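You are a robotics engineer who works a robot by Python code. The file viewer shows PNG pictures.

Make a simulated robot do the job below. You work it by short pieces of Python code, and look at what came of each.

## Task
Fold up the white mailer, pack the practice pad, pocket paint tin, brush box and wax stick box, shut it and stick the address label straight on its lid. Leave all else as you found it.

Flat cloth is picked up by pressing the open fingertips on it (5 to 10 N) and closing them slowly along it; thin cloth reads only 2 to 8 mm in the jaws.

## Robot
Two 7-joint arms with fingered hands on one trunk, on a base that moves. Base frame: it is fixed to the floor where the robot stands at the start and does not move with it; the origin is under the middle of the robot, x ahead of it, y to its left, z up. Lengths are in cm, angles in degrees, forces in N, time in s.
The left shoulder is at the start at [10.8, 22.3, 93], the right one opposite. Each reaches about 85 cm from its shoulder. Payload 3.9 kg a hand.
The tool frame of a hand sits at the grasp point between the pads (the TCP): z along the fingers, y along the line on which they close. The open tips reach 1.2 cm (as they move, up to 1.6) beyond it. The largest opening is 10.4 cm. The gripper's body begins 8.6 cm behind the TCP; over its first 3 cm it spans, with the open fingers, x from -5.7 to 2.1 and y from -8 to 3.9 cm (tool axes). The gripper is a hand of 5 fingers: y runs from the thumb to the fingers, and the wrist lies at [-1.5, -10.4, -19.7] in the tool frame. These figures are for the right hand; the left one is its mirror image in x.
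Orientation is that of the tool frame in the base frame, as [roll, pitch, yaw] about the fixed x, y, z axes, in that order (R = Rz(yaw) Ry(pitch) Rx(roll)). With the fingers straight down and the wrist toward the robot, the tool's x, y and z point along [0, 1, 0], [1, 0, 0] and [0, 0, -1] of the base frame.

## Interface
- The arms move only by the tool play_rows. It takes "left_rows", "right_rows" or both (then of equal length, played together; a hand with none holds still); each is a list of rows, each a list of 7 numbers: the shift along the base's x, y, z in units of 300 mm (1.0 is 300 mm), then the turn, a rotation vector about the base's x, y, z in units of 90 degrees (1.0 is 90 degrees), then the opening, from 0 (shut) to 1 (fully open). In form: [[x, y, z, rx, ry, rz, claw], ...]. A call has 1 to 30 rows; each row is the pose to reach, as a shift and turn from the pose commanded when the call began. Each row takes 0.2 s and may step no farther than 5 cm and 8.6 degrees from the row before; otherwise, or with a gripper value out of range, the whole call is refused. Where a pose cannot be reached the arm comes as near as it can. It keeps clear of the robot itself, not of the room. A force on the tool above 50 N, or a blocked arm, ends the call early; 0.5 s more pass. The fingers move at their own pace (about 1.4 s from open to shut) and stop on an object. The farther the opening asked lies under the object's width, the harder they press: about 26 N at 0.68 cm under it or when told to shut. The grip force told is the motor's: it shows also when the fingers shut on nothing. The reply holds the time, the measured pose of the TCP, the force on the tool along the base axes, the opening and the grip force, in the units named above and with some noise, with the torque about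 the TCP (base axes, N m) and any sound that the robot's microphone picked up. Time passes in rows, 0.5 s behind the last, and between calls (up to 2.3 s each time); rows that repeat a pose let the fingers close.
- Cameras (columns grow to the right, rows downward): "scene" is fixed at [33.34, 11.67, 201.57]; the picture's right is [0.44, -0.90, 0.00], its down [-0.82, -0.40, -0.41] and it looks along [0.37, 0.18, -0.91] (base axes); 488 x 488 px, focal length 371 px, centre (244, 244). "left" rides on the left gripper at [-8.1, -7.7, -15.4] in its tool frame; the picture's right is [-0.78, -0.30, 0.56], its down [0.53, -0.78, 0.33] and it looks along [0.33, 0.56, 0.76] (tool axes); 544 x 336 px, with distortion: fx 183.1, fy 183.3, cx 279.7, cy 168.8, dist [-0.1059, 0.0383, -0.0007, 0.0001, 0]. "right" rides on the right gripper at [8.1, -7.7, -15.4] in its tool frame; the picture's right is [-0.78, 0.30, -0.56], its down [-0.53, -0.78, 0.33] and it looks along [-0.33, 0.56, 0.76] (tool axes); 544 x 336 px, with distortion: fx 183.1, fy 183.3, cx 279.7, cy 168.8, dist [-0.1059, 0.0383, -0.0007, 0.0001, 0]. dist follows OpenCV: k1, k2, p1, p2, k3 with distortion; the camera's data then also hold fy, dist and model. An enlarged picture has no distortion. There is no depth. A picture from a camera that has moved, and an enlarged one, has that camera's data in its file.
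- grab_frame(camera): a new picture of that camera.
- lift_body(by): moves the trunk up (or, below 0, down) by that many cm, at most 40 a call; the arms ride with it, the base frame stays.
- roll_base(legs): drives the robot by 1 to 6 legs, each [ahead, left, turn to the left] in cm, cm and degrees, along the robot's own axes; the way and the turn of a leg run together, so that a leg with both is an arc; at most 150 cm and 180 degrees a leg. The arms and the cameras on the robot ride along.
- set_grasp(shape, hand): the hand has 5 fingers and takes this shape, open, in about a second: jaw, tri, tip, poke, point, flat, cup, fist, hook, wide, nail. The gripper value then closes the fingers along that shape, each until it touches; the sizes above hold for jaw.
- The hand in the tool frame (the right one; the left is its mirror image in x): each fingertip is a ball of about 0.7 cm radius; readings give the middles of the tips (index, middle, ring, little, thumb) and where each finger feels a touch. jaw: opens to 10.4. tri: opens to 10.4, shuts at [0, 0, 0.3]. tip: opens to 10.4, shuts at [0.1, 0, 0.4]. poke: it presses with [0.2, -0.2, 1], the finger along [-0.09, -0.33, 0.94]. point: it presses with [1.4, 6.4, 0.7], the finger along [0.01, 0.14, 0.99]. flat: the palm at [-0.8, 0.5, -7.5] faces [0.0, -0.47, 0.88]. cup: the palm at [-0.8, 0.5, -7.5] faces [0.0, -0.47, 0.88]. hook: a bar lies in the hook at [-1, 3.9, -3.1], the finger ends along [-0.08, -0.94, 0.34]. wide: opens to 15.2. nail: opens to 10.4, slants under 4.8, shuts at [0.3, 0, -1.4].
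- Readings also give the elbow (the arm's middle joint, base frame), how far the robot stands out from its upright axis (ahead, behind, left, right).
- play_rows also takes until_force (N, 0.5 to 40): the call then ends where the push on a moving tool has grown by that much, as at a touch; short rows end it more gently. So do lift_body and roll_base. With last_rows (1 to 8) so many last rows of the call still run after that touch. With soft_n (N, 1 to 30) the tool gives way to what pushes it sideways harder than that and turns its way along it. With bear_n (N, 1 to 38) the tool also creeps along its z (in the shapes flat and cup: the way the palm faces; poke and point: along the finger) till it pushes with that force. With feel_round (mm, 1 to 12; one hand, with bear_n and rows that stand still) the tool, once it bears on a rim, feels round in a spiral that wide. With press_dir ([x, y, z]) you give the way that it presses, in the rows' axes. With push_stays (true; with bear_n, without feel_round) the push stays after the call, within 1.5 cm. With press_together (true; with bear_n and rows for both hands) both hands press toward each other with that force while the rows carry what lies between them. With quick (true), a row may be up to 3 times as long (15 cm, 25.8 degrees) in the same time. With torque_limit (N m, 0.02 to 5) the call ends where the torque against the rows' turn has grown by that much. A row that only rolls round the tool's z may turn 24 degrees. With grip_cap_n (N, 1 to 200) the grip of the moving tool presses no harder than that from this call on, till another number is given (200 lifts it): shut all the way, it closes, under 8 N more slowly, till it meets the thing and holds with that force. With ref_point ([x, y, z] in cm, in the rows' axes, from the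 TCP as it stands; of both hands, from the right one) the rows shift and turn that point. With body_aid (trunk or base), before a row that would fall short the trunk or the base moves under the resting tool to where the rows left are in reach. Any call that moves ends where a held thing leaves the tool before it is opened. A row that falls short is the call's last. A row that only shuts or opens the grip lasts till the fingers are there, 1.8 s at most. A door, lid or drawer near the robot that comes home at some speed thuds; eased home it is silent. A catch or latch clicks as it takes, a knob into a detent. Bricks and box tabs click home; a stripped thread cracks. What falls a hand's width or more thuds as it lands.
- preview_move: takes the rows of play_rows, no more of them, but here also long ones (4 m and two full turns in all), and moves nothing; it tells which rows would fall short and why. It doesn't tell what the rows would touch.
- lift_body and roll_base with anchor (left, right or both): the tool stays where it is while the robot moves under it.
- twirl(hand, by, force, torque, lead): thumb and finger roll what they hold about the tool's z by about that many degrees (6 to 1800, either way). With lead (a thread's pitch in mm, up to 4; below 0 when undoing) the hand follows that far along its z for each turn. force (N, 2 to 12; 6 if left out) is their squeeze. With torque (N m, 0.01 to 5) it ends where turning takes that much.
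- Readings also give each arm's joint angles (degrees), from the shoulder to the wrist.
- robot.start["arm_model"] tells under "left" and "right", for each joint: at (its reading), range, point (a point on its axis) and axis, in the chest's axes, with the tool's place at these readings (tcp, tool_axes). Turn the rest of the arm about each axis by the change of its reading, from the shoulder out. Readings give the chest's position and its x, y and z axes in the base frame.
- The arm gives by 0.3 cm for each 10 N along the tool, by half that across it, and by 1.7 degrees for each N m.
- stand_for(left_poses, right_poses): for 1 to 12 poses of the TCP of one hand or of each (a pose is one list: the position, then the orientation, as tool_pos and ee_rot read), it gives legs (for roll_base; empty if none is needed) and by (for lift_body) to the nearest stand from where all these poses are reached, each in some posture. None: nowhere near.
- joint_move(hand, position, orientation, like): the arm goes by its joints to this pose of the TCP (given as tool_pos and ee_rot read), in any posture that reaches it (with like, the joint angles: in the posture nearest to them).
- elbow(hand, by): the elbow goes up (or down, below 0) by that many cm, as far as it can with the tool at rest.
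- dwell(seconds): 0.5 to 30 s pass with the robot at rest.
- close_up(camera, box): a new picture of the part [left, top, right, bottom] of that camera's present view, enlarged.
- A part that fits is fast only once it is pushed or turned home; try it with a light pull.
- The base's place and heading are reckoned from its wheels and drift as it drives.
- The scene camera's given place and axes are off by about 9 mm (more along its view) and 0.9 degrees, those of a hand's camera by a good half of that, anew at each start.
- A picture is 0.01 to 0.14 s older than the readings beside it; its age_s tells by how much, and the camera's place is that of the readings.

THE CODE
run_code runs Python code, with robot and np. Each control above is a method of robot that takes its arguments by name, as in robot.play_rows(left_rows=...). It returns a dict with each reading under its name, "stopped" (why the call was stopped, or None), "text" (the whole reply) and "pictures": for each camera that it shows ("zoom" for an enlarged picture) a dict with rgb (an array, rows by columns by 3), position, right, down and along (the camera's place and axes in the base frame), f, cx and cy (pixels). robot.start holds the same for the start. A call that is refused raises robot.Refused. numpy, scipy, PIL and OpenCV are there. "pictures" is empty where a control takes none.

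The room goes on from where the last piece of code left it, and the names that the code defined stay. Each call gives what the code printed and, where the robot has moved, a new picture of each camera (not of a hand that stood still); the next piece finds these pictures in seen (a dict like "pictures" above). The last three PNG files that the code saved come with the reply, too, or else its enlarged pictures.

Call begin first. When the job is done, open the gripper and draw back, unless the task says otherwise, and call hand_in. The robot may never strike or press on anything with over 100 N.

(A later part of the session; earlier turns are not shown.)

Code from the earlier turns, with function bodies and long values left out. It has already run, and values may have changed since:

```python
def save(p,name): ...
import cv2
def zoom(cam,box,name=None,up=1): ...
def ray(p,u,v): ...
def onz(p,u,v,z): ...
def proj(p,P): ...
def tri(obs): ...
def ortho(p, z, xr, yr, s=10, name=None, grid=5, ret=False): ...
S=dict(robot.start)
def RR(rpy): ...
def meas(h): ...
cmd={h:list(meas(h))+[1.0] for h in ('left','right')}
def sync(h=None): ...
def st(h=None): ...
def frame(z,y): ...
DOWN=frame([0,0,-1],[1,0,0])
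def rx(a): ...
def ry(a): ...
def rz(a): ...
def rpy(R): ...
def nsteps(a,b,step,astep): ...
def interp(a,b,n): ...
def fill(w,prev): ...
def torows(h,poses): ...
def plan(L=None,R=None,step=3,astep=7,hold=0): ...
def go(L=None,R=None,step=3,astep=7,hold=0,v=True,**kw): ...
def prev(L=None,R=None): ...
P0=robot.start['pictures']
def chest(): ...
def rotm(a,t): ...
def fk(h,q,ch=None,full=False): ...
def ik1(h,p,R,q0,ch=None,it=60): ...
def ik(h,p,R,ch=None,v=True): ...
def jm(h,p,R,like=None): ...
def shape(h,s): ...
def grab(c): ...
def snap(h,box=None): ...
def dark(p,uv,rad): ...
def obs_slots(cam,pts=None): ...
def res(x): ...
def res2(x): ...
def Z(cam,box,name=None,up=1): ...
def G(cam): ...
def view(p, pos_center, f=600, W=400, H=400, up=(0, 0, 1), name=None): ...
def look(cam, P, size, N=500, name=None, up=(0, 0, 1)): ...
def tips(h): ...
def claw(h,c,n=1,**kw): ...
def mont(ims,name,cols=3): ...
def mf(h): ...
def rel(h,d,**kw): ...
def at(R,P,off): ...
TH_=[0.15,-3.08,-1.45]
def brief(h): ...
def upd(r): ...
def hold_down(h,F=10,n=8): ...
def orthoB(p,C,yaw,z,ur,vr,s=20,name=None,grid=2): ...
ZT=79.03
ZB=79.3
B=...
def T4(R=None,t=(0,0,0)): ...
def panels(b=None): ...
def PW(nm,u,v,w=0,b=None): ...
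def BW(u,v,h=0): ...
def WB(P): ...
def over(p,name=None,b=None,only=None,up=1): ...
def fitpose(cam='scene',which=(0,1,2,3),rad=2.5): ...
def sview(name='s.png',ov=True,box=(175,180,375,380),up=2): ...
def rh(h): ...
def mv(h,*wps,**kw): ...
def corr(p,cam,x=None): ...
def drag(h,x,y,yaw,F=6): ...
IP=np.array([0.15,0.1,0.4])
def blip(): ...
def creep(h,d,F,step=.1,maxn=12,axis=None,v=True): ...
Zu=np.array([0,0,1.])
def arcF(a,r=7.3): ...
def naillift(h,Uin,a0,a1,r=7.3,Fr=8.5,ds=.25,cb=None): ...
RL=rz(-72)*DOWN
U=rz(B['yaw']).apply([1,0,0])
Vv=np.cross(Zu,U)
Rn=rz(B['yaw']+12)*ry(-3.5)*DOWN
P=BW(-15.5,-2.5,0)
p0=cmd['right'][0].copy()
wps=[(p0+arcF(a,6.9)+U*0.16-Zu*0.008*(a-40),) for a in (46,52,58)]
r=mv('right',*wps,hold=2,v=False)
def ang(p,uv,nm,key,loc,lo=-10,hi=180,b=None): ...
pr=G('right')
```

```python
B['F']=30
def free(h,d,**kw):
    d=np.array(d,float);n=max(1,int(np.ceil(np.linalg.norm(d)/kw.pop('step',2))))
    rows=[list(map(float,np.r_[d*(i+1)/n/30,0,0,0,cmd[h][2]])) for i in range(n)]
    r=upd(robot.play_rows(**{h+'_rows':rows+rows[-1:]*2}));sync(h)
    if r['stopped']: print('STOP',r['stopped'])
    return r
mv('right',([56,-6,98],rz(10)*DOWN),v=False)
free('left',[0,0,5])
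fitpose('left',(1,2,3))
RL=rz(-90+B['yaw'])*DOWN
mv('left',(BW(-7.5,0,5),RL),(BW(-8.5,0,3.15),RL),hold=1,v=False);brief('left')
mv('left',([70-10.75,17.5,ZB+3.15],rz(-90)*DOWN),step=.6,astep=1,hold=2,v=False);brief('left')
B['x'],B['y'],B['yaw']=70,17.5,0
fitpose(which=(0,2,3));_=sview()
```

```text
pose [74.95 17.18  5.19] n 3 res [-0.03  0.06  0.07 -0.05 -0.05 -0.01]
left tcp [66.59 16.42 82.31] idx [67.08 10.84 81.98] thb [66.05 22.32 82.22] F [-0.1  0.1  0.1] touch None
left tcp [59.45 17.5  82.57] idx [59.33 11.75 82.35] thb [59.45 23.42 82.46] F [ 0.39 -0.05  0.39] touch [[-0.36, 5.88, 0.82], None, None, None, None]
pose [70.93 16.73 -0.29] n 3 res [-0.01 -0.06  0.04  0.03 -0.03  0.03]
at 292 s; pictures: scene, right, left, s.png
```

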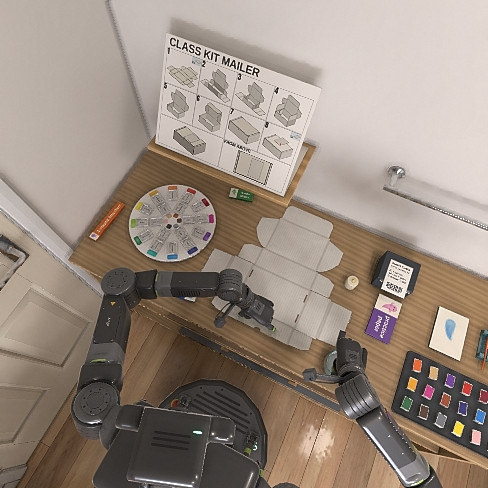

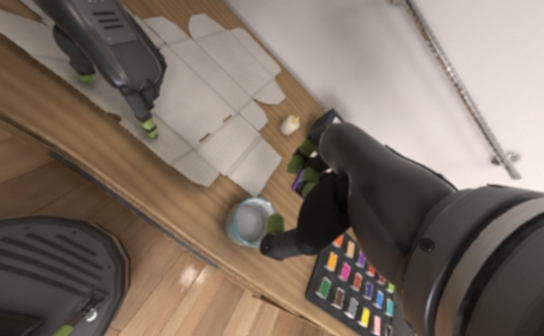

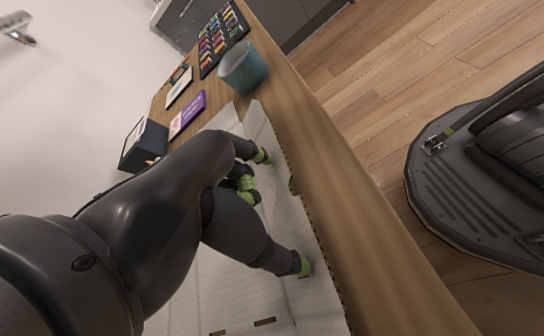

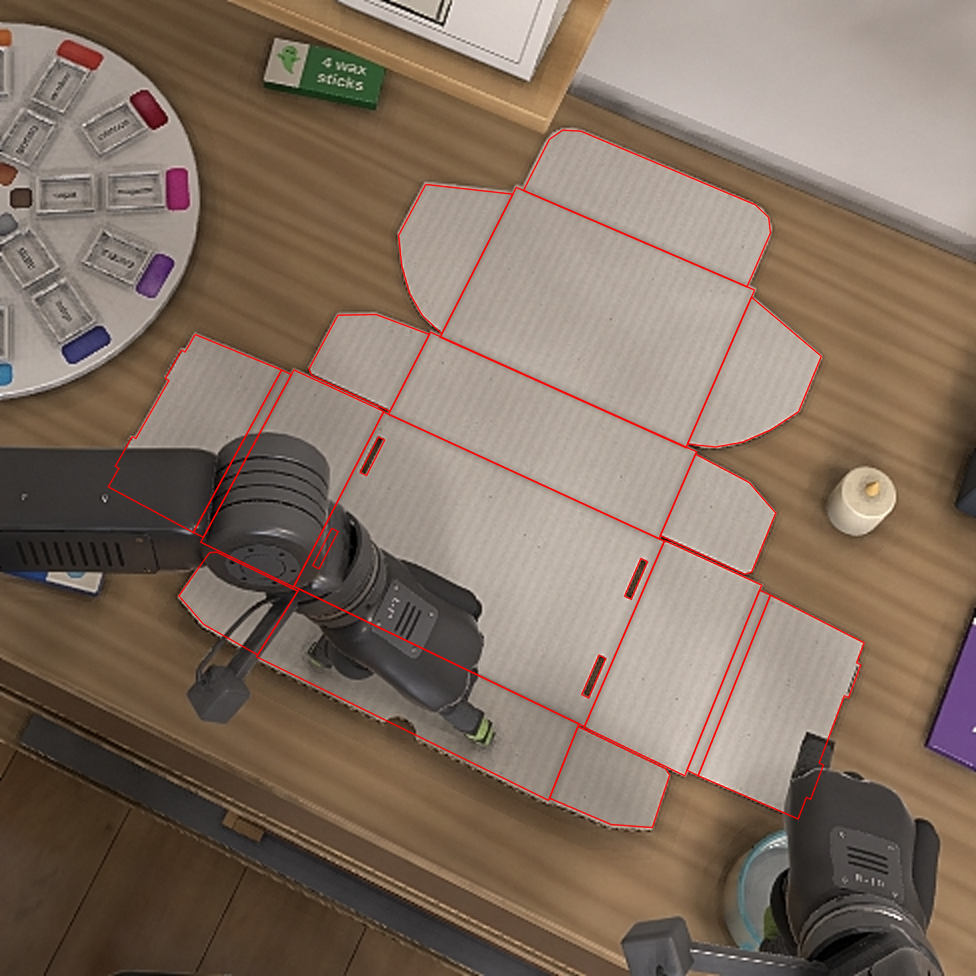

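```python
rel('left',[-.5,-.4,-2.15],step=.3,hold=2,v=False);brief('left')
mv('right',([72,-10,96],rz(25)*ry(-15)*DOWN),hold=1,v=False)
pr=G('right');over(pr,'a.png',up=2);_=sview(up=1)
```

```text
left tcp [58.96 17.15 80.56] idx [58.98 11.85 80.16] thb [58.84 22.76 80.31] F [-0.23  0.2   2.62] touch [[-0.2, 5.59, 0.93], None, None, None, None]
at 300 s; pictures: scene, right, left, a.png, s.png
```

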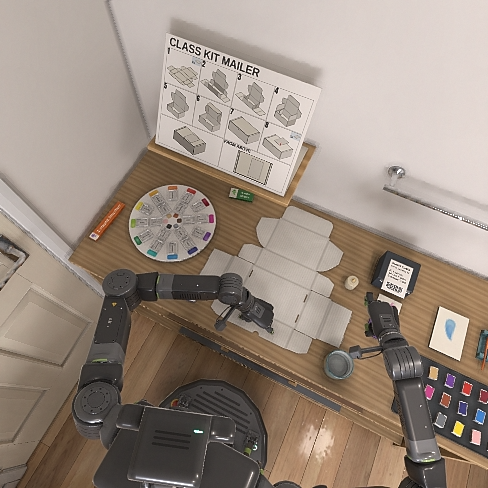

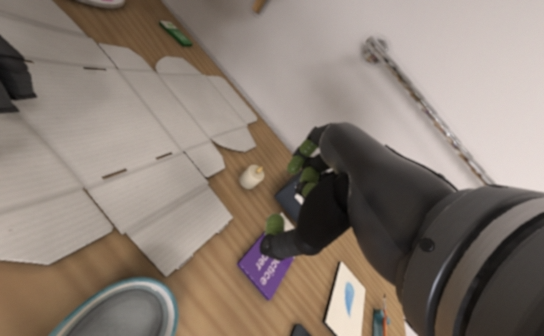

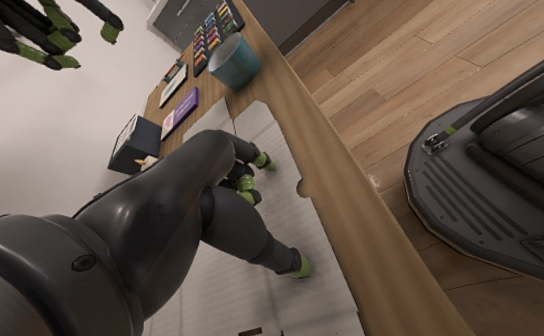

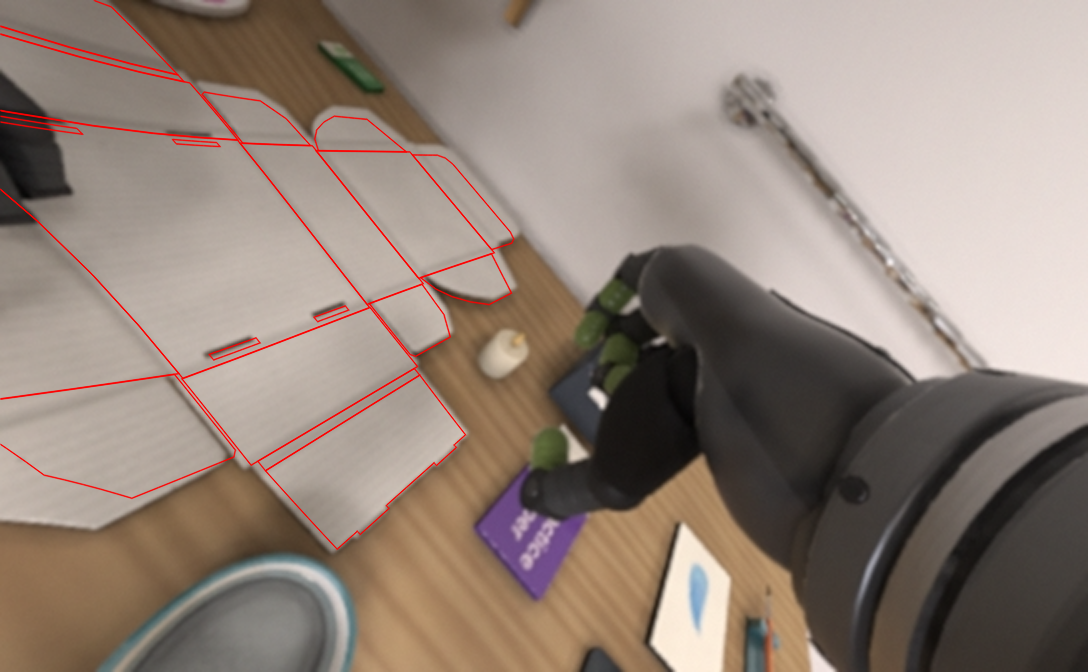

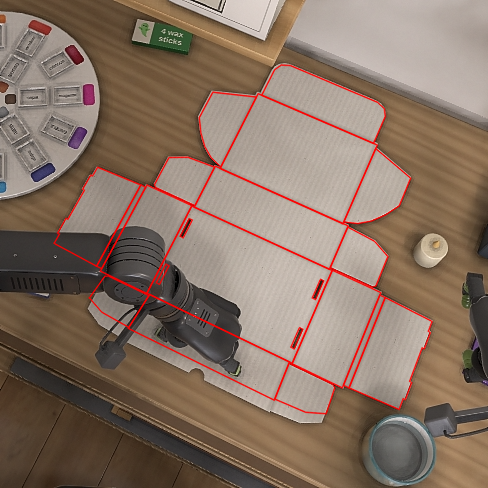

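```python
rel('left',[2,0,5],step=.6,v=False)
mv('left',([68,22,90],rz(-75)*DOWN),hold=1,v=False)
fitpose('left',(1,2,3));fitpose(which=(2,3,0))
pr=G('right');pl=G('left')
mont([over(p,b=dict(B,F=a),only=['F','FL','FR','base']) for p in (pl,pr) for a in (15,25)],'a.png',2)
```

```text
pose [70.86 16.8  -0.21] n 3 res [-0.02  0.05  0.06 -0.05 -0.04  0.  ]
pose [70.93 17.35  0.27] n 3 res [ 0.15  0.71  0.09  0.68 -0.25 -1.38]
at 308 s; pictures: scene, left, a.png
```

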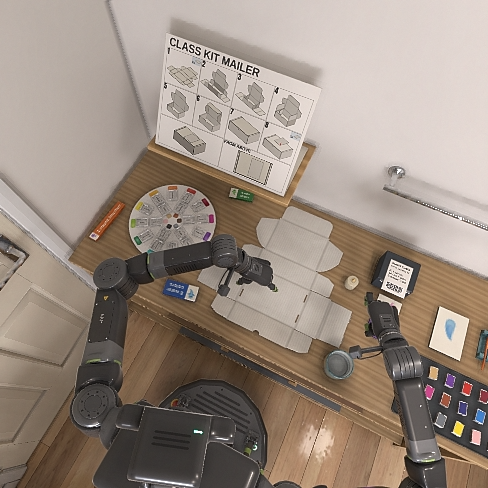

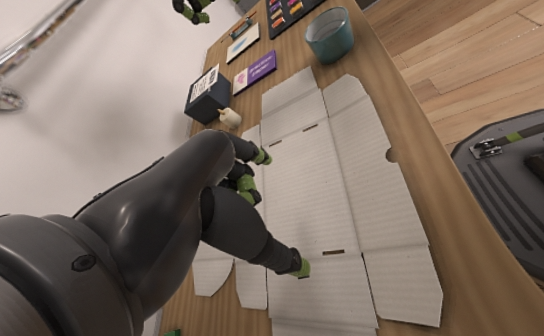

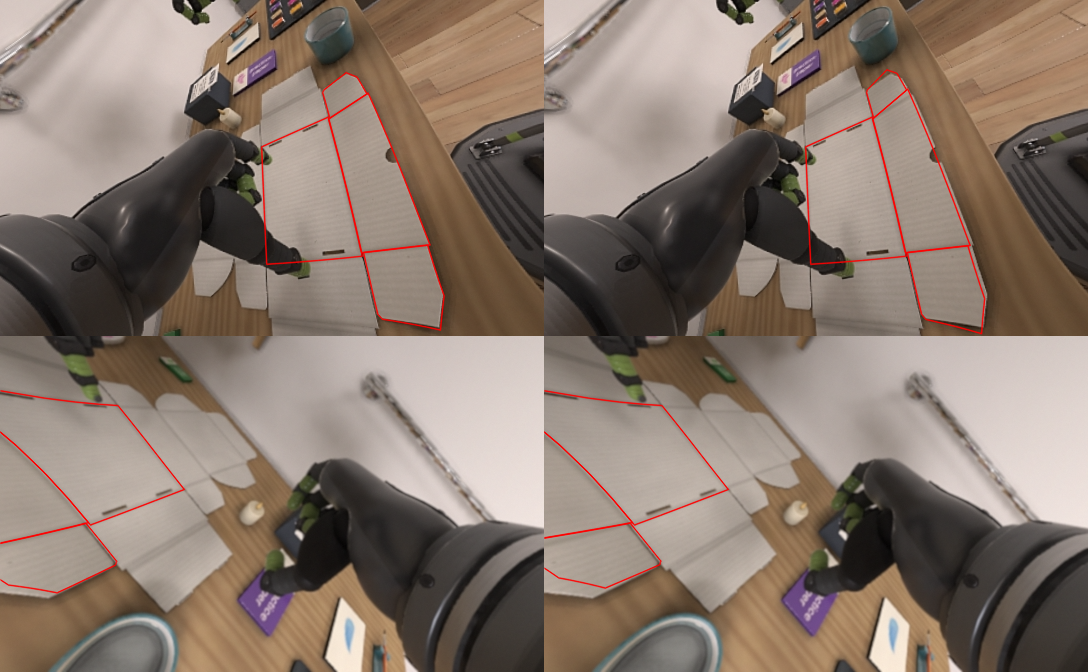

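```python
B['F']=15
def chest_at(d):
    c,C=chest();return c+np.array([-.475*d,0,1.108*d]),ry(-.97*d).as_matrix()@C
RH=ry(12)*rz(-90)*DOWN
for d in (0,-5,-8):
    ch=chest_at(d);print('trunk',d)
    for h,p,R in [('left',BW(10.5,3,.8),RH),('right',at(ry(-25)*DOWN,BW(-15.5,-6,.8),TH_),rz(15)*ry(-25)*DOWN),('right',at(DOWN,BW(2,-6,20),TH_),rz(15)*DOWN),('right',[93,5,87],ry(-10)*DOWN)]:
        q,e,m,pts=ik1(h,p,R,S[h+'_joint angles'],ch);print('  ',h,np.round(q),round(e,1),round(m),pts[3].round(),pts[5].round())
blip()
```

```text
trunk 0
   left [ 85.  -7. -68.   2. 105. -86. -82.] 5.7 0 [ 52.  34. 106.] [ 81.  31. 100.]
   right [ 33.  38. -64. 132. -11. -72.  62.] 0.0 12 [ 33. -24.  87.] [42.  5. 94.]
   right [ 94.  27. -76.  88.  62. -77.  45.] 0.0 38 [ 50. -18. 111.] [ 66.   6. 118.]
   right [ 81.  10. -63.  42.  37. -53.  34.] 0.0 33 [ 52.  -9. 103.] [ 79.   3. 105.]
trunk -5
   left [ 95.  -8. -66.   2. 103. -90. -78.] 2.7 0 [ 54.  34. 103.] [84. 31. 99.]
   right [ 44.  38. -63. 141.  -5. -85.  60.] 0.0 3 [ 38. -23.  83.] [42.  5. 94.]
   right [109.  29. -80.  90.  71. -79.  48.] 0.0 36 [ 52. -19. 110.] [ 66.   6. 118.]
   right [ 88.  15. -62.  55.  38. -64.  38.] 0.0 38 [ 54. -12.  99.] [ 79.   3. 105.]
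trunk -8
   left [100.  -7. -64.   5. 102. -92. -75.] 1.0 3 [ 56.  34. 101.] [86. 30. 99.]
   right [ 55.  37. -65. 144.   1. -93.  63.] 2.1 0 [ 42. -23.  82.] [43.  5. 93.]
   right [118.  29. -81.  91.  76. -81.  48.] 0.0 34 [ 52. -19. 109.] [ 66.   6. 118.]
   right [ 93.  17. -62.  61.  40. -69.  39.] 0.0 40 [ 55. -13.  97.] [ 79.   3. 105.]
at 308 s; pictures: none, as the robot has not moved
```

```python
BODY=[((-1.5,-10.4,-19.7),5.2,'wrist'),((-1.5,-7,-15.2),4,'flange'),((-1.7,-3.5,-11.5),3.6,'palm'),((.7,1,-9.3),1.5,'k1'),((-1.5,1.2,-9.3),1.5,'k2'),((-3.9,.7,-9.5),1.5,'k4'),
((.3,-5,-9),1.6,'tb'),((8.4,-8.2,-16),2.6,'cam'),((4.5,-7.5,-15.5),1.2,'mast')]
CURL=[((-1,3,-4.8),1,'p2'),((-2.8,2.8,-5.2),1,'p3'),((-4.5,2.2,-5.8),1,'p4'),((-.9,-.4,-4.7),.65,'t2'),((-1,.9,-4),.7,'d2'),((-2.5,-.7,-5.5),.65,'t3'),((-3.6,-.8,-6.2),.6,'t4')]
SHP={'nail':CURL+[((.2,-4.8,-6),1.1,'tm'),((.15,-5,-2.4),.8,'ti'),((.15,-3.08,-1.45),.8,'T'),((.2,5,-4.9),.9,'ip'),((.15,4.6,-2.5),.7,'id'),((.13,3.07,-1.38),.72,'I')],
'poke':CURL+[((.2,-4.4,-7),1.1,'tm'),((.2,-4.4,-4.7),.9,'tk'),((.4,-2,-3.3),.8,'ti'),((.8,-.2,-4),.75,'T'),((.4,1.7,-4.2),.9,'ip'),((.3,.8,-1.6),.7,'id'),((.15,.1,.4),.6,'I')]}
def pinch(w,jaw=False):
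    s=w/2+.65;L=[((.2,-4.6-s*.2,-6),1.1,'tm'),((.1,-2.2-s*.7,-2),.85,'ti'),((0,-s,.3),.75,'T'),((.3,2.6+s*.45,-4),.9,'ip'),((.1,1.2+s*.8,-1.4),.7,'id'),((0,s,.35),.6,'I')]
    if not jaw: return L+CURL
    for x,z in((-1.1,0),(-2.8,-.4)): L+=[((x,2.6+s*.45,-4+z),.9,'pp'),((x,s,.35+z),.6,'M')]
    return L+[((-4.3,max(s,4.2),-1.4),.6,'Lt'),((-4.5,4,-5),.9,'lp')]
OBST={'cup':('cyl',57.5,-9.7,4.5,86),'tea':('cyl',85.3,-5.4,2.2,85),'prn':('box',88,103,-24,-11,79,88),'shelf':('box',86.5,112,22,90,107.5,150),'wall':('box',109.5,200,-200,200,0,200),'table':('box',50,109,-150,88,60,ZT)}
def dpoly(P,T,poly):
    q=np.linalg.inv(T)@np.r_[P,1];d=cv2.pointPolygonTest(np.array(poly,np.float32),(float(q[0]),float(q[1])),True)
    return np.hypot(max(0,-d),q[2])-.14
def spheres(h,p,R,sh,q=None):
    m=np.array([-1,1,1]) if h=='left' else np.ones(3);sh=SHP[sh] if isinstance(sh,str) else sh
    out=[(np.array(p)+R.apply(np.array(c)*m),r,n) for c,r,n in BODY+sh]
    if q is not None:
        pts=fk(h,q,full=True)[2]
        out+=[(pts[5]+(pts[3]-pts[5])*t,5+t,'fore') for t in(.25,.5,.75,1)]
    return out
def clear(h,p,R,sh,b=None,q=None,thr=1.0,skip=()):
    Pn={k:v for k,v in panels(b).items() if not k.startswith('slot')};out=[]
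    for c,r,n in spheres(h,p,R,sh,q):
        for k,(T,poly) in Pn.items():
            d=dpoly(c,T,poly)-r
            if d<thr and (n,k) not in skip: out.append((round(float(d),1),n,k))
        for k,o in OBST.items():
            if o[0]=='cyl': d=np.hypot(max(0,np.hypot(c[0]-o[1],c[1]-o[2])-o[3]),max(0,c[2]-o[4]))-r
            else: d=np.linalg.norm(np.maximum(0,np.maximum(np.array(o[1::2])-c,c-np.array(o[2::2]))))-r
            if d<(thr if k=='table' else thr+1.5): out.append((round(float(d),1),n,k))
    return sorted(out)[:7]
def hands(a,b):
    A=spheres('left',*a);Bb=spheres('right',*b)
    return min((round(float(np.linalg.norm(c-d)-r-s),1),n,m) for c,r,n in A for d,s,m in Bb)
def chk(h,p,R,sh,b=None,q0=None,ch=None,thr=.8,lab=''):
    q,e,m,pts=ik1(h,p,R,S[h+'_joint angles'] if q0 is None else q0,ch,it=40)
    print(lab,h,np.round(p,1),np.round(q).astype(int),'err %.1f m %.0f'%(e,m),clear(h,p,R,sh,b,q if ch is None else None,thr));return q
r=upd(robot.lift_body(by=-4));sync();print(S['chest position'],r['stopped'])
THL=np.array([-.15,-3.08,-1.45])
def lidpose(phi):
    F=(min(6+.55*phi,25)+4*np.cos(np.radians(phi)))/14.7
    b=dict(B,K=phi,lid=max(0,(F*7.5-2.5*np.cos(np.radians(phi))-5.5)/.5),DL=max(0,(F*4.9-3.7)/.34))
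    P=PW('DL',7.5,4.9,-.9,b);psi=np.interp(phi,[0,30,60,90,120],[25,35,52,70,85])
    R=rz(B['yaw'])*ry(-psi)*rz(-90)*ry(-27)*DOWN
    return at(R,P,THL),R,b
RHold=ry(-25)*DOWN;PHold=at(RHold,BW(-2.5,-5,.58),IP)
q=None
for phi in (3,15,30,45,60,75,90,105,120):
    p,R,b=lidpose(phi);q=chk('left',p,R,'nail',b,q,lab=str(phi));print('      ',hands((p,R,'nail'),(PHold,RHold,'poke')))
chk('right',PHold,RHold,'poke',b);blip()
```

```text
[17.62, 17.67, 107.0] None
3 left [92.9 27.9 79.2] [  76   11  -35   25  102  -75 -115] err 7.3 m 23 [(-0.8, 'ti', 'table'), (-0.7, 'T', 'table'), (-0.0, 'T', 'DL'), (0.3, 'ti', 'DL')]
       (23.9, 'ip', 'p2')
15 left [92.3 28.  83.2] [  78   11  -33   25  101  -76 -116] err 5.2 m 23 [(-0.0, 'T', 'DL'), (0.4, 'ti', 'DL')]
       (23.4, 'ip', 'p2')
30 left [89.8 28.  88.1] [  88    8  -27    9   97  -78 -126] err 0.0 m 7 [(-0.0, 'T', 'DL'), (0.7, 'ti', 'DL')]
       (22.1, 'ip', 'p2')
45 left [86.6 28.  91.1] [  71   18  -26   53   96  -72 -109] err 0.0 m 41 [(-0.0, 'T', 'DL'), (0.7, 'ti', 'DL')]
       (20.2, 'ip', 'k1')
60 left [83.3 28.  92.9] [  62   23  -23   72   95  -68 -107] err 0.0 m 46 [(-0.0, 'T', 'DL'), (0.7, 'ti', 'DL')]
       (17.8, 'ip', 'k1')
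75 left [79.7 28.  93.8] [  54   26  -20   87   93  -64 -109] err 0.0 m 49 [(-0.0, 'T', 'DL'), (0.7, 'ti', 'DL')]
       (15.4, 'ip', 'k1')
90 left [75.9 28.1 93.7] [  44   28  -16   99   92  -59 -114] err 0.0 m 45 [(-0.0, 'T', 'DL'), (0.6, 'ti', 'DL')]
       (13.3, 'ip', 'k1')
105 left [72.3 28.1 92.7] [  34   28  -12  107   92  -56 -121] err 0.0 m 37 [(-0.0, 'T', 'DL'), (0.5, 't3', 'DL'), (0.6, 'ti', 'DL'), (0.8, 't2', 'DL')]
       (10.0, 'ip', 'cam')
120 left [69.1 28.1 90.7] [  24   26   -7  113   92  -55 -132] err 0.0 m 31 [(-0.0, 'T', 'DL'), (0.3, 't2', 'DL'), (0.4, 't3', 'DL'), (0.5, 'd2', 'DL'), (0.6, 'ti', 'DL'), (0.8, 'p3', 'DL')]
       (6.8, 'ip', 'cam')
 right [68.1 11.7 80.2] [ 42  22 -54 120 -11 -87  57] err 0.0 m 24 [(-0.0, 'I', 'base'), (0.2, 'I', 'table')]
at 311 s; pictures: scene, right, left
```

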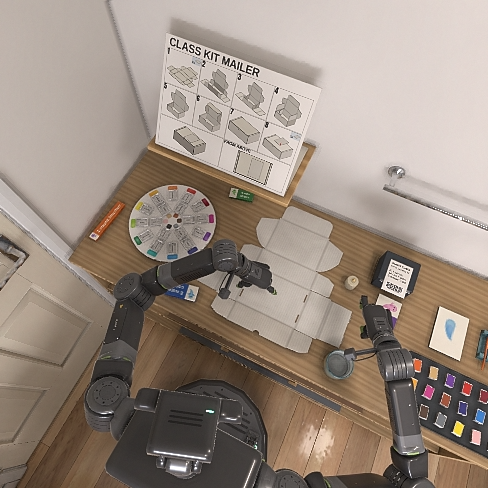

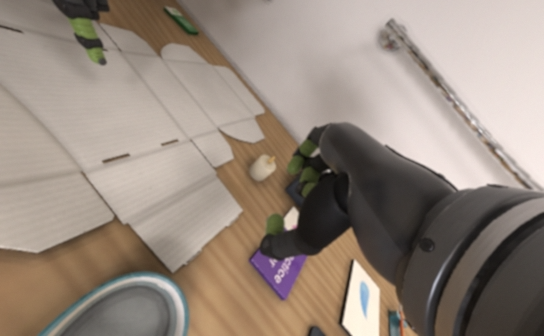

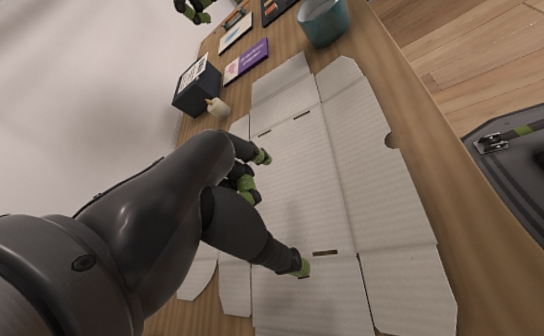

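```python
_panels=panels
def panels(b=None):
    b=b or B;P=_panels(b)
    if b.get('ramp'):
        E=BW(35,0,-.27);M=T4(None,E)@T4(rz(B['yaw'])*ry(b['ramp'])*rz(-B['yaw']))@T4(None,-E)
        P={k:(M@T,poly) for k,(T,poly) in P.items()}
    return P
def lidR(phi):
    psi=np.interp(phi,[0,30,60,90,120],[22,35,52,70,88]);yw=np.interp(phi,[0,15,45],[-58,-65,-90])
    return rz(B['yaw'])*ry(-psi)*rz(yw)*ry(np.interp(phi,[0,45],[-20,-27]))*DOWN
def lidpose(phi):
    F=(min(6+.55*phi,25)+4*np.cos(np.radians(phi)))/14.7
    b=dict(B,K=phi,lid=max(0,(F*7.5-2.5*np.cos(np.radians(phi))-5.5)/.5),DL=max(0,(F*4.9-3.7)/.34))
    P=PW('DL',7.5,4.9,-.9,b);R=lidR(phi)
    return at(R,P,THL),R,b
q=None
for phi in (6,15,30,45):
    p,R,b=lidpose(phi);q=chk('left',p,R,'nail',b,q,lab=str(phi))
R=lidR(0)
for ramp in (9,11):
    b=dict(B,ramp=ramp);print(PW('F',-7.2,0,0,b),PW('DL',7.5,6.3,0,b))
    for v in (14.6,18): q=chk('left',at(R,BW(21.6,v,.95),THL),R,'nail',b,q)
blip()
```

```text
6 left [94.5 28.5 80.5] [  77    7  -23   16   97  -51 -106] err 0.0 m 14 [(-0.1, 'ti', 'table'), (-0.0, 'T', 'DL'), (0.2, 'T', 'table'), (0.3, 'ti', 'DL')]
15 left [93.7 28.4 83.6] [  74    9  -21   28   93  -55 -104] err 0.0 m 26 [(-0.0, 'T', 'DL'), (0.3, 'ti', 'DL')]
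30 left [90.4 28.1 88.4] [  72   13  -22   41   92  -65 -105] err 0.0 m 36 [(-0.0, 'T', 'DL'), (0.5, 'ti', 'DL')]
45 left [86.6 28.  91.1] [  70   18  -24   53   94  -73 -109] err 0.0 m 41 [(-0.0, 'T', 'DL'), (0.7, 'ti', 'DL')]
[57.62 16.85 88.7 ] [92.95 32.72 81.23]
 left [94.4 28.5 80.7] [ 74   7 -21  24  88 -50 -95] err 0.0 m 22 [(0.1, 'T', 'DL'), (0.2, 'cam', 'IL'), (0.2, 'cam', 'SL'), (0.2, 'cam', 'TL'), (0.2, 'ti', 'table'), (0.4, 'T', 'table'), (0.5, 'ti', 'DL')]
 left [94.4 31.9 80.7] [  76    9  -18   20   88  -53 -100] err 0.0 m 18 [(0.2, 'cam', 'IL'), (0.2, 'ti', 'table'), (0.4, 'T', 'table')]
[57.99 16.85 90.38] [93.03 32.72 81.68]
 left [94.4 28.5 80.7] [ 74   7 -19  24  86 -50 -95] err 0.0 m 22 [(-0.9, 'cam', 'TL'), (-0.8, 'cam', 'IL'), (-0.8, 'cam', 'SL'), (0.2, 'ti', 'table'), (0.4, 'T', 'table'), (0.6, 'T', 'DL'), (0.7, 'fore', 'IL')]
 left [94.4 31.9 80.7] [  76    9  -16   20   87  -54 -100] err 0.0 m 18 [(-0.9, 'cam', 'IL'), (0.2, 'ti', 'table'), (0.4, 'T', 'table'), (0.8, 'cam', 'TL')]
at 311 s; pictures: none, as the robot has not moved
```

```python
r=upd(robot.lift_body(by=-3));sync();print(S['chest position'],r['stopped'])
def lidR(phi):
    psi=np.interp(phi,[0,30,60,90,120],[13,32,52,70,88]);yw=np.interp(phi,[0,15,45],[-56,-62,-90])
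    return rz(B['yaw'])*ry(-psi)*rz(yw)*ry(np.interp(phi,[0,45],[-20,-27]))*DOWN
R=lidR(0);b=dict(B,ramp=10)
for v in (14.6,18): q=chk('left',at(R,BW(21.6,v,.95),THL),R,'nail',b,q)
for phi in (6,15,30,120):
    p,R,b=lidpose(phi);q=chk('left',p,R,'nail',b,q,lab=str(phi))
RU=rz(15)*ry(-18)*DOWN
chk('right',at(RU,BW(-13.4,-3,.62),TH_),RU,'nail');chk('right',at(RU,BW(-12,-3,9.5),TH_),RU,'nail',dict(B,ramp=10))
chk('right',PHold,RHold,'poke',b)
mv('left',([70,38,96],rz(-55)*DOWN),v=False);shape('left','nail');claw('left',.45,2)
mv('right',([64,2,96],RU),(at(RU,BW(-16.5,-3,5),TH_),RU),(at(RU,BW(-16.5,-3,.8),TH_),RU),hold=2,v=False);brief('right')
look('left',BW(-14,-3,1),14,500,'a.png');
```

```text
[18.9, 17.51, 103.87] None
 left [94.5 28.6 80.4] [ 78   9 -24  31  80 -54 -75] err 0.0 m 29 [(0.3, 'T', 'DL'), (0.4, 'T', 'table'), (0.4, 'ti', 'table'), (0.6, 'ti', 'DL')]
 left [94.5 32.  80.4] [ 79  12 -23  28  82 -57 -79] err 0.0 m 26 [(0.4, 'T', 'table'), (0.4, 'ti', 'table')]
6 left [94.6 28.5 80.3] [ 77   9 -23  31  83 -54 -82] err 0.0 m 29 [(-0.0, 'T', 'DL'), (0.0, 'ti', 'table'), (0.1, 'ti', 'DL'), (0.2, 'T', 'table')]
15 left [93.9 28.5 83.5] [ 75  12 -22  40  85 -56 -84] err 0.0 m 35 [(-0.0, 'T', 'DL'), (0.2, 'ti', 'DL')]
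30 left [90.5 28.1 88.4] [ 74  15 -22  49  90 -67 -93] err 0.0 m 38 [(-0.0, 'T', 'DL'), (0.5, 'ti', 'DL')]
120 left [69.  28.1 90.7] [  27   29   -7  118   93  -53 -130] err 0.0 m 26 [(-0.0, 'T', 'DL'), (0.4, 't3', 'DL'), (0.5, 't2', 'DL'), (0.6, 'd2', 'DL'), (0.6, 'ti', 'DL')]
 right [60.7 14.6 79.5] [ 52  26 -61 135   6 -95  56] err 0.0 m 9 [(-0.1, 'T', 'F'), (0.1, 'T', 'table'), (0.4, 'ti', 'table'), (0.6, 'ti', 'F')]
 right [62.1 14.6 88.4] [ 88  31 -76 135  32 -95  77] err 0.0 m 9 [(-0.7, 'T', 'F'), (0.1, 'ti', 'F')]
 right [68.1 11.7 80.2] [ 45  19 -51 125 -11 -93  52] err 0.0 m 19 [(-0.0, 'I', 'base'), (0.2, 'I', 'table')]
left nail [[0.04, 5.85, 0.11], [0.78, -0.35, -4.76], [2.6, -0.72, -5.56], [3.69, -0.74, -6.2], [-0.01, -6.02, 0.15]] 9.4 None
right tcp [57.8  14.53 79.65] idx [60.04 15.21 81.89] thb [54.45 13.73 80.01] F [ 0.04  0.49 -0.08] touch None
at 323 s; pictures: scene, right, left, a.png
```

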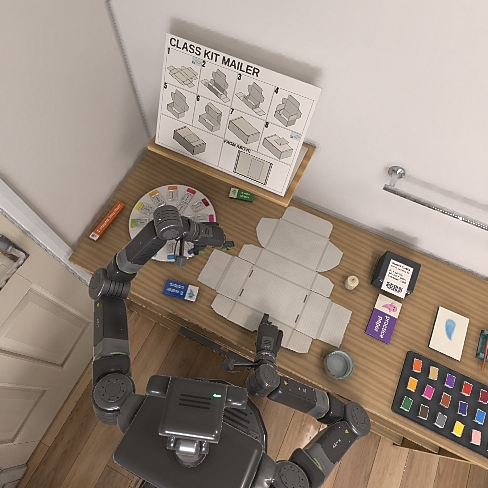

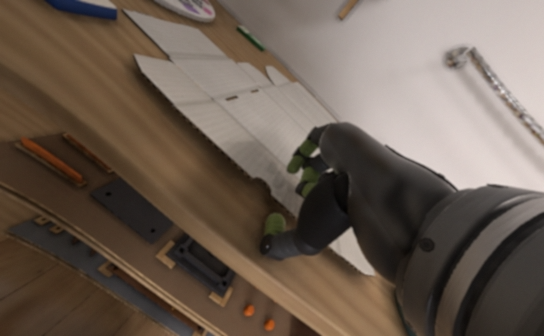

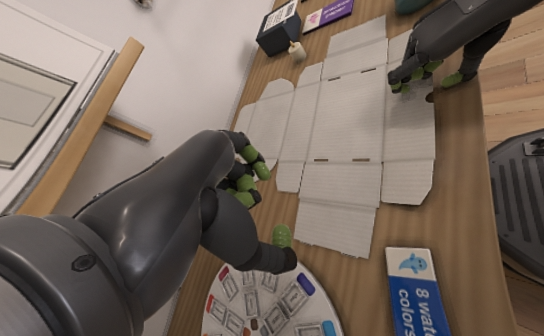

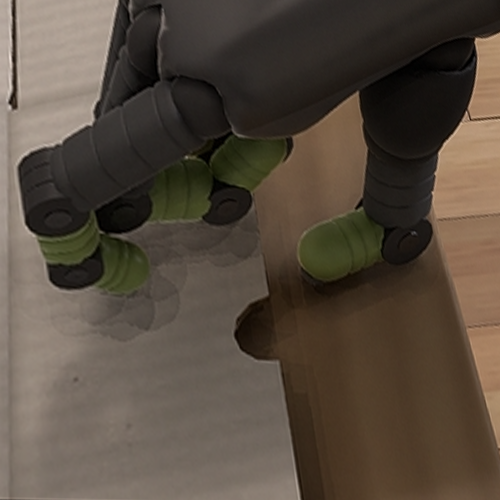

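```python
mv('right',(at(RU,BW(-13.0,-3,.72),TH_),RU),step=.5,hold=1,v=False);brief('right')
mv('right',(at(RU,BW(-12.7,-3,2.5),TH_),RU),(at(RU,BW(-11.4,-3,8.9),TH_),RU),step=.6,hold=2,v=False);brief('right')
pl=G('left');over(pl,'a.png',b=dict(B,ramp=10.5),up=2);
```

```text
right tcp [61.4  14.41 79.45] idx [63.64 15.08 81.69] thb [58.   13.64 79.8 ] F [-0.4  0.5  1.1] touch [None, None, None, None, [-0.06, -5.46, -1.28]]
right tcp [62.95 14.43 87.73] idx [65.19 15.11 89.97] thb [59.6  13.67 88.19] F [-0.11 -0.22 -0.57] touch [None, None, None, None, [0.12, -2.61, -2.0]]
at 329 s; pictures: scene, right, a.png
```

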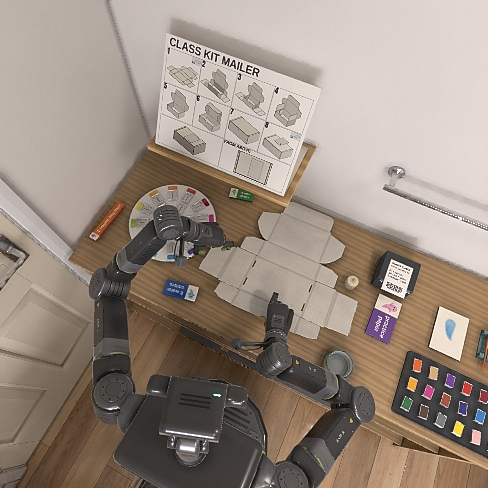

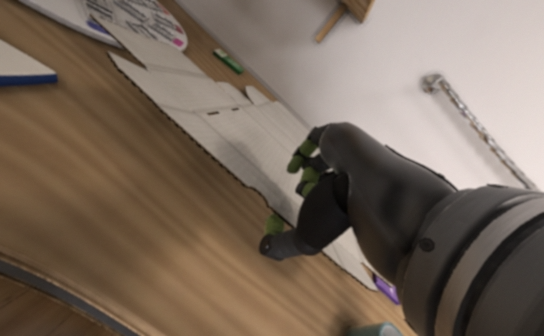

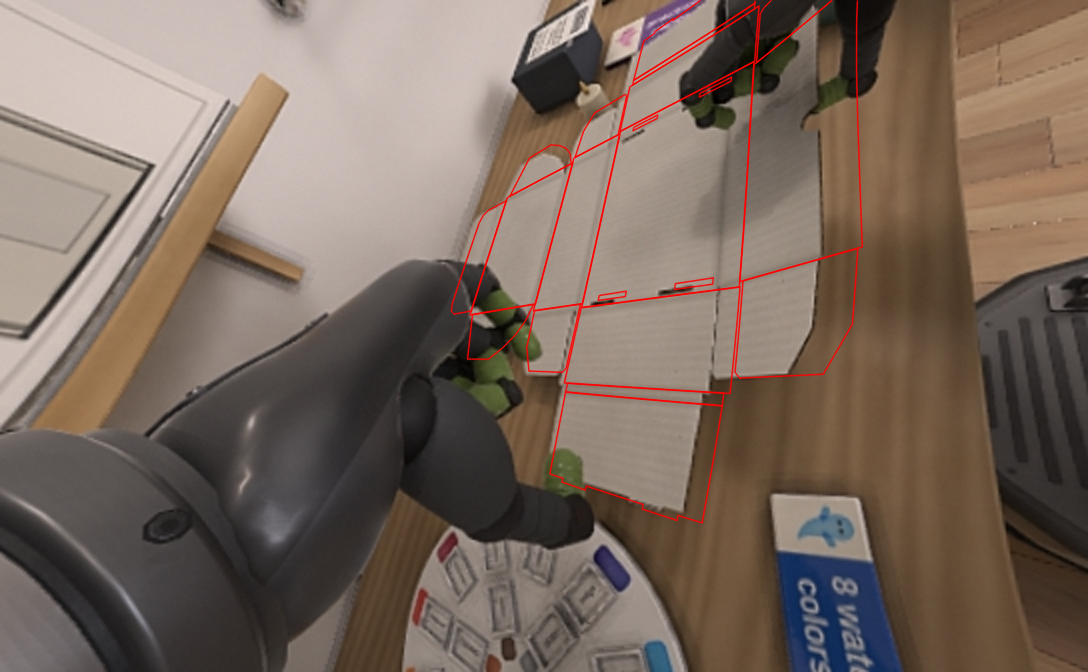

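```python
v1=look('left',BW(16,5,2),34,800,'a.png')
v2=look('scene',BW(12,0,2),56,900,'b.png',up=(1,0,0))
```

```text
at 329 s; pictures: a.png, b.png
```

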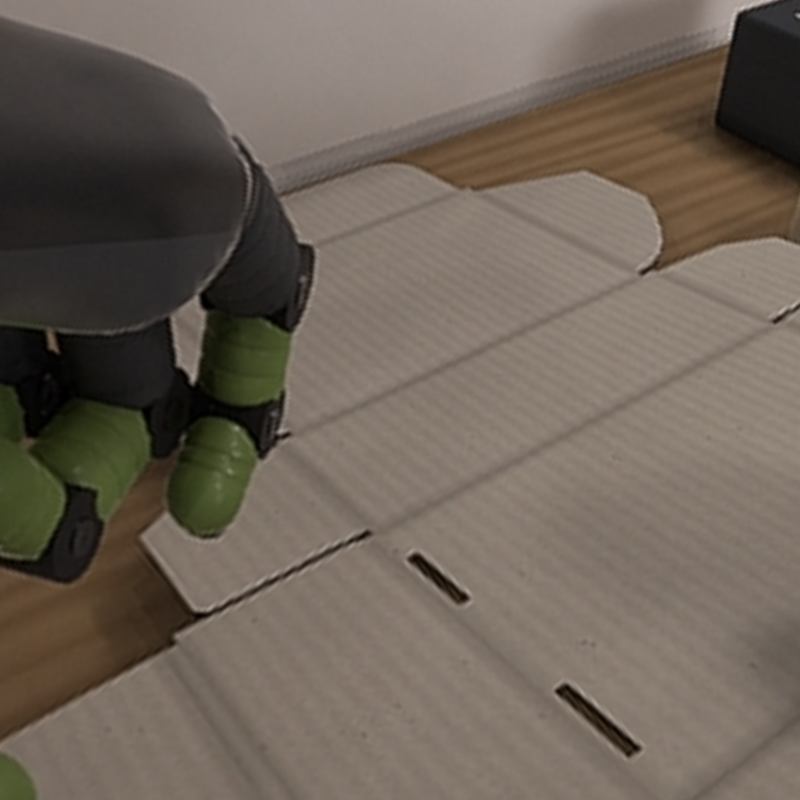

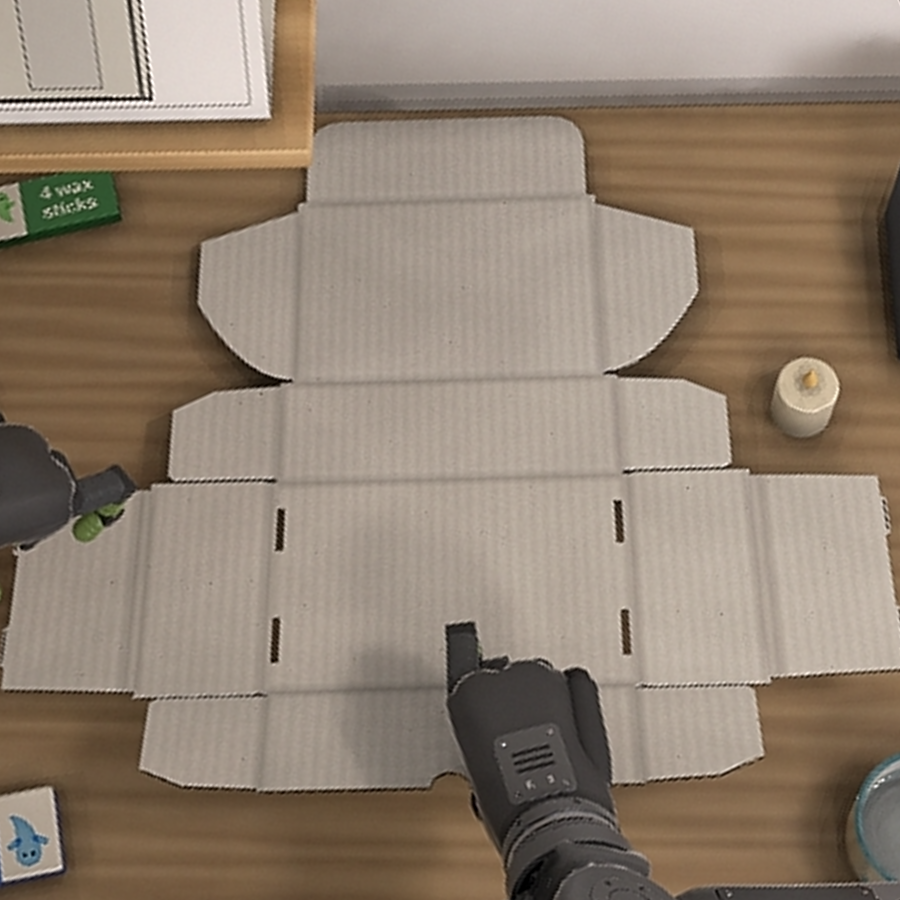

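```python
for k,a,b in [('slotLF',(598,720),(276,640)),('slotLB',(438,578),(281,529)),('backcrease L',(370,534),(277,479)),('lidcrease L',(290,434),(292,381)),('lidcrease R',(641,272),(606,374)),('lid corner R',(472,188),(595,196)),('flap R',(585,171),(694,229)),('ear L',(139,537),(173,412))]:
    P,e=tri([(v1,*a),(v2,*b)]);print(k,WB(P),e)
```

```text
slotLF [-1.32  9.98  5.51] [0.03, 0.03]
slotLB [ 6.13 10.11  4.02] [0.03, 0.03]
backcrease L [ 9.7  10.56  3.09] [0.07, 0.07]
lidcrease L [16.76  9.97  2.09] [0.07, 0.07]
lidcrease R [16.92 -9.79  2.3 ] [0.03, 0.03]
lid corner R [30.45 -9.53  0.56] [0.14, 0.14]
flap R [ 27.76 -15.86   0.9 ] [0.05, 0.05]
ear L [14.56 17.37  2.58] [0.02, 0.02]
at 329 s; pictures: none, as the robot has not moved
```

```python
mv('right',(at(RU,BW(-11.6,-3,3),TH_),RU),(at(RU,BW(-12.2,-3,.85),TH_),RU),step=.6,hold=2,v=False);brief('right')
B['x']+=1.5
fitpose('left',(0,1,2),rad=3);print(WB(tips('right')[4]))
for F in (35,45):
    b=dict(B,F=F)
    for t in (-35,-45):
        R=rz(10)*ry(t)*DOWN
        chk('right',PW('F',-5.2,-2.6,0,b),R,pinch(2.0,True),b,lab='F%d t%d'%(F,t))
    b=dict(lidpose(120)[2],F=F)
    for t,u in((-25,-2.5),(-15,-2),(-10,-2.5)):
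        R=ry(t)*DOWN;chk('right',at(R,BW(u,-5,.58),IP),R,'poke',b,lab='hold %d'%t,thr=1.5)
over(G('left'),'a.png');
```

```text
right tcp [62.06 14.5  79.68] idx [64.3  15.17 81.92] thb [58.74 13.71 80.04] F [-0.4  -0.12 -0.09] touch None
pose [73.5  16.79  0.77] n 3 res [ 0.05 -0.02 -0.05 -0.01 -0.    0.03]
[-14.8   -2.89   0.74]
F35 t-35 right [62.1 14.  82.2] [ 45  27 -64 138 -18 -89  59] err 0.0 m 6 [(0.7, 'I', 'F'), (0.8, 'M', 'F'), (0.8, 'T', 'F')]
F35 t-45 right [62.1 14.  82.2] [ 40  30 -67 137 -34 -80  64] err 0.0 m 7 [(0.8, 'T', 'F')]
hold -25 right [70.8 11.6 80.2] [ 59  26 -62 120  -1 -91  65] err 0.0 m 24 [(-0.2, 'fore', 'cup'), (-0.0, 'I', 'base'), (0.1, 'fore', 'table'), (0.2, 'I', 'table'), (0.7, 'fore', 'cup'), (0.9, 'tk', 'F')]
hold -15 right [71.4 11.6 80.2] [ 70  28 -67 115  17 -92  70] err 0.0 m 23 [(-0.7, 'fore', 'cup'), (-0.0, 'I', 'base'), (0.2, 'I', 'table'), (0.4, 'k2', 'lid'), (0.6, 'k1', 'lid'), (0.8, 'k4', 'lid'), (0.9, 'k4', 'DR')]
hold -10 right [70.9 11.6 80.3] [ 76  28 -71 114  26 -92  72] err 0.0 m 23 [(-0.0, 'I', 'base'), (0.1, 'k2', 'lid'), (0.2, 'I', 'table'), (0.3, 'k1', 'lid'), (0.4, 'k4', 'lid'), (0.4, 'wrist', 'tuck'), (0.5, 'k4', 'DR')]
F45 t-35 right [62.7 14.  82.8] [ 47  27 -63 137 -17 -89  59] err 0.0 m 7 [(0.8, 'T', 'F')]
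F45 t-45 right [62.7 14.  82.8] [ 42  29 -67 137 -32 -81  63] err 0.0 m 7 [(0.8, 'T', 'F')]
hold -25 right [70.8 11.6 80.2] [ 59  26 -62 120  -1 -91  65] err 0.0 m 24 [(-0.2, 'fore', 'cup'), (-0.0, 'I', 'base'), (0.1, 'fore', 'table'), (0.2, 'I', 'table'), (0.3, 'tk', 'F'), (0.6, 'tb', 'F'), (0.7, 'fore', 'cup')]
hold -15 right [71.4 11.6 80.2] [ 70  28 -67 115  17 -92  70] err 0.0 m 23 [(-0.7, 'fore', 'cup'), (-0.0, 'I', 'base'), (0.2, 'I', 'table'), (0.4, 'k2', 'lid'), (0.6, 'k1', 'lid'), (0.8, 'k4', 'lid'), (0.9, 'k4', 'DR')]
hold -10 right [70.9 11.6 80.3] [ 76  28 -71 114  26 -92  72] err 0.0 m 23 [(-0.0, 'I', 'base'), (0.1, 'k2', 'lid'), (0.2, 'I', 'table'), (0.3, 'k1', 'lid'), (0.4, 'k4', 'lid'), (0.4, 'wrist', 'tuck'), (0.5, 'k4', 'DR')]
at 332 s; pictures: scene, right, a.png
```

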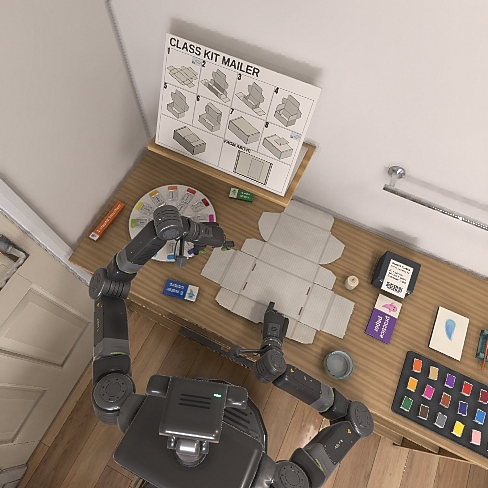

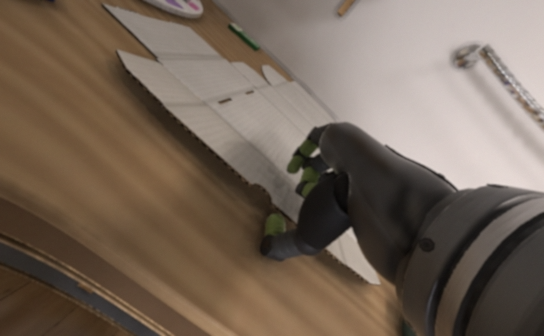

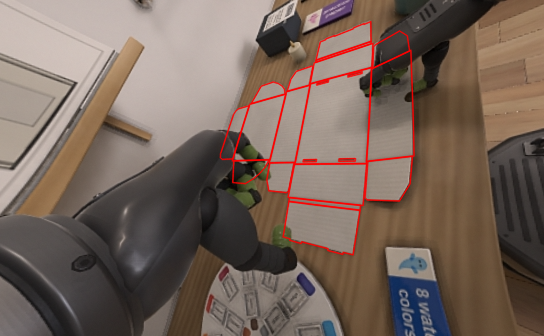

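```python
pr0=corr(P0['right'],'right');ps0=corr(P0['scene'],'scene');pl0=corr(P0['left'],'left')
print(tri([(pr0,277.5,179.5),(ps0,339.5,364)]))
for z in (84,86,88): print(z,onz(ps0,325.5,364,z),onz(ps0,353.5,364,z))
print(S['right_elbow'],S['right_joint angles'],fk('right',S['right_joint angles'],full=True)[2][[3,5]])
print(clear('right',*meas('right'),'nail',q=S['right_joint angles'],thr=4))
v_=look('left',[57.5,-6,86],36,600,'a.png')
```

```text
(array([ 58.77, -10.55,  82.99]), [0.2, 0.2])
84 [56.8  -6.37 84.  ] [ 60.52 -14.03  84.  ]
86 [56.41 -6.06 86.  ] [ 60.06 -13.59  86.  ]
88 [56.02 -5.75 88.  ] [ 59.61 -13.15  88.  ]
[45.0, -18.83, 83.53] [57.9, 29.0, -64.6, 133.6, 9.5, -92.8, 61.3] [[ 44.86 -18.91  83.41]
 [ 46.73   8.89  95.35]]
[(0.2, 'T', 'F'), (0.3, 'T', 'table'), (0.6, 'ti', 'table'), (0.7, 'fore', 'table'), (1.3, 'I', 'F'), (1.8, 'ti', 'F'), (2.1, 'fore', 'cup')]
at 332 s; pictures: a.png
```

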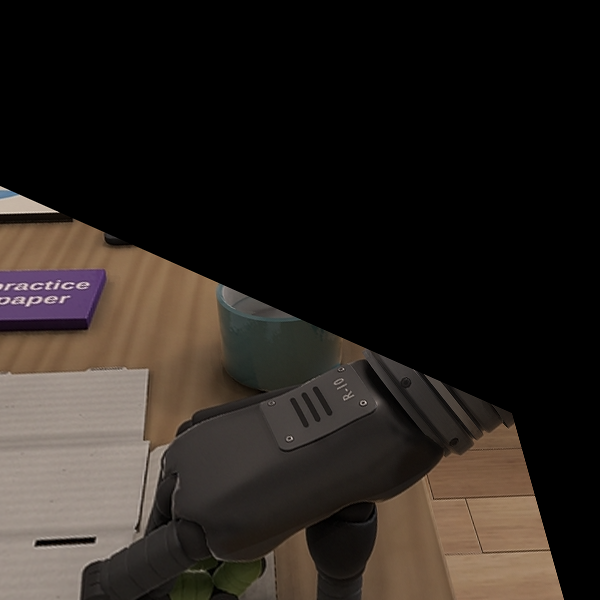

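```python
r=upd(robot.elbow(hand='right',by=14));print(S['right_elbow'],S['right_joint angles'],r['stopped']);sync('right')
def armclear(h):
    pts=fk(h,S[h+'_joint angles'],full=True)[2];out=[]
    for c,r in [(pts[5]+(pts[3]-pts[5])*t,5+t) for t in(0,.25,.5,.75,1)]+[(pts[3]+(pts[1]-pts[3])*.3,6)]:
        for k,o in OBST.items():
            if o[0]=='cyl': d=np.hypot(max(0,np.hypot(c[0]-o[1],c[1]-o[2])-o[3]),max(0,c[2]-o[4]))-r
            else: d=np.linalg.norm(np.maximum(0,np.maximum(np.array(o[1::2])-c,c-np.array(o[2::2]))))-r
            out.append((round(float(d),1),k))
    return min(out),pts[3].round()
_go=go
def go(L=None,R=None,**kw):
    r=_go(L=L,R=R,**kw)
    for h,w in(('left',L),('right',R)):
        if w is not None:
            a=armclear(h)
            if a[0][0]<3: print('ARM NEAR',h,a)
    return r
print(armclear('right'))
shape('left','tip')
RL=rz(-72)*DOWN
mv('left',(BW(3.5,5,9),RL),(BW(3.5,3,1.6),RL),hold=1,v=False)
hold_down('left',20,10)
def wallF(a,v,w=6.2,n=.9): return PW('F',-w,v,-n,dict(B,F=a))
mv('right',(at(RU,BW(-14.6,-3,.75),TH_),RU),(at(RU,BW(-13.3,-3,.75),TH_),RU),step=.5,v=False)
wps=[]
for a in np.arange(20,69,6):
    R=rz(15)*ry(np.interp(a,[20,68],[-18,-10]))*DOWN;wps.append((at(R,wallF(a,-3),TH_),R))
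mv('right',*wps,hold=2,v=False);brief('right');print(WB(tips('right')[4]),armclear('right'))
rel('right',[-4,0,1],step=.7,v=False);rel('right',[-1,-1,4],hold=1,v=False)
pr=G('right')
mont([over(pr,b=dict(B,F=a),only=['F','FL','FR','base']) for a in (30,40,50,60)],'a.png',2)
```

```text
[50.51, -21.24, 97.65] [91.3, 33.6, -97.7, 133.7, 19.5, -85.0, 91.1] None
((6.2, 'cup'), array([ 51., -21.,  98.]))
left tip [[0.03, 5.62, 0.39], [0.8, -0.41, -4.64], [2.6, -0.72, -5.56], [3.69, -0.74, -6.2], [0.0, -5.8, 0.18]] 9.22 None
None
left tcp [77.12 19.37 79.96] idx [78.91 13.87 79.88] thb [75.21 25.2  79.77] F [-1.19  0.52 15.7 ] touch [[-0.19, 6.04, 0.69], None, None, None, [-0.01, -6.18, 0.55]]
right tcp [66.52 14.53 83.55] idx [69.03 15.3  85.45] thb [63.2  13.71 84.39] F [-2.9  -0.9  -3.36] touch [None, None, None, None, [0.07, -2.59, -1.57]]
[-10.35  -2.95   5.09] ((10.2, 'cup'), array([ 51., -21., 102.]))
at 348 s; pictures: scene, right, left, a.png
```

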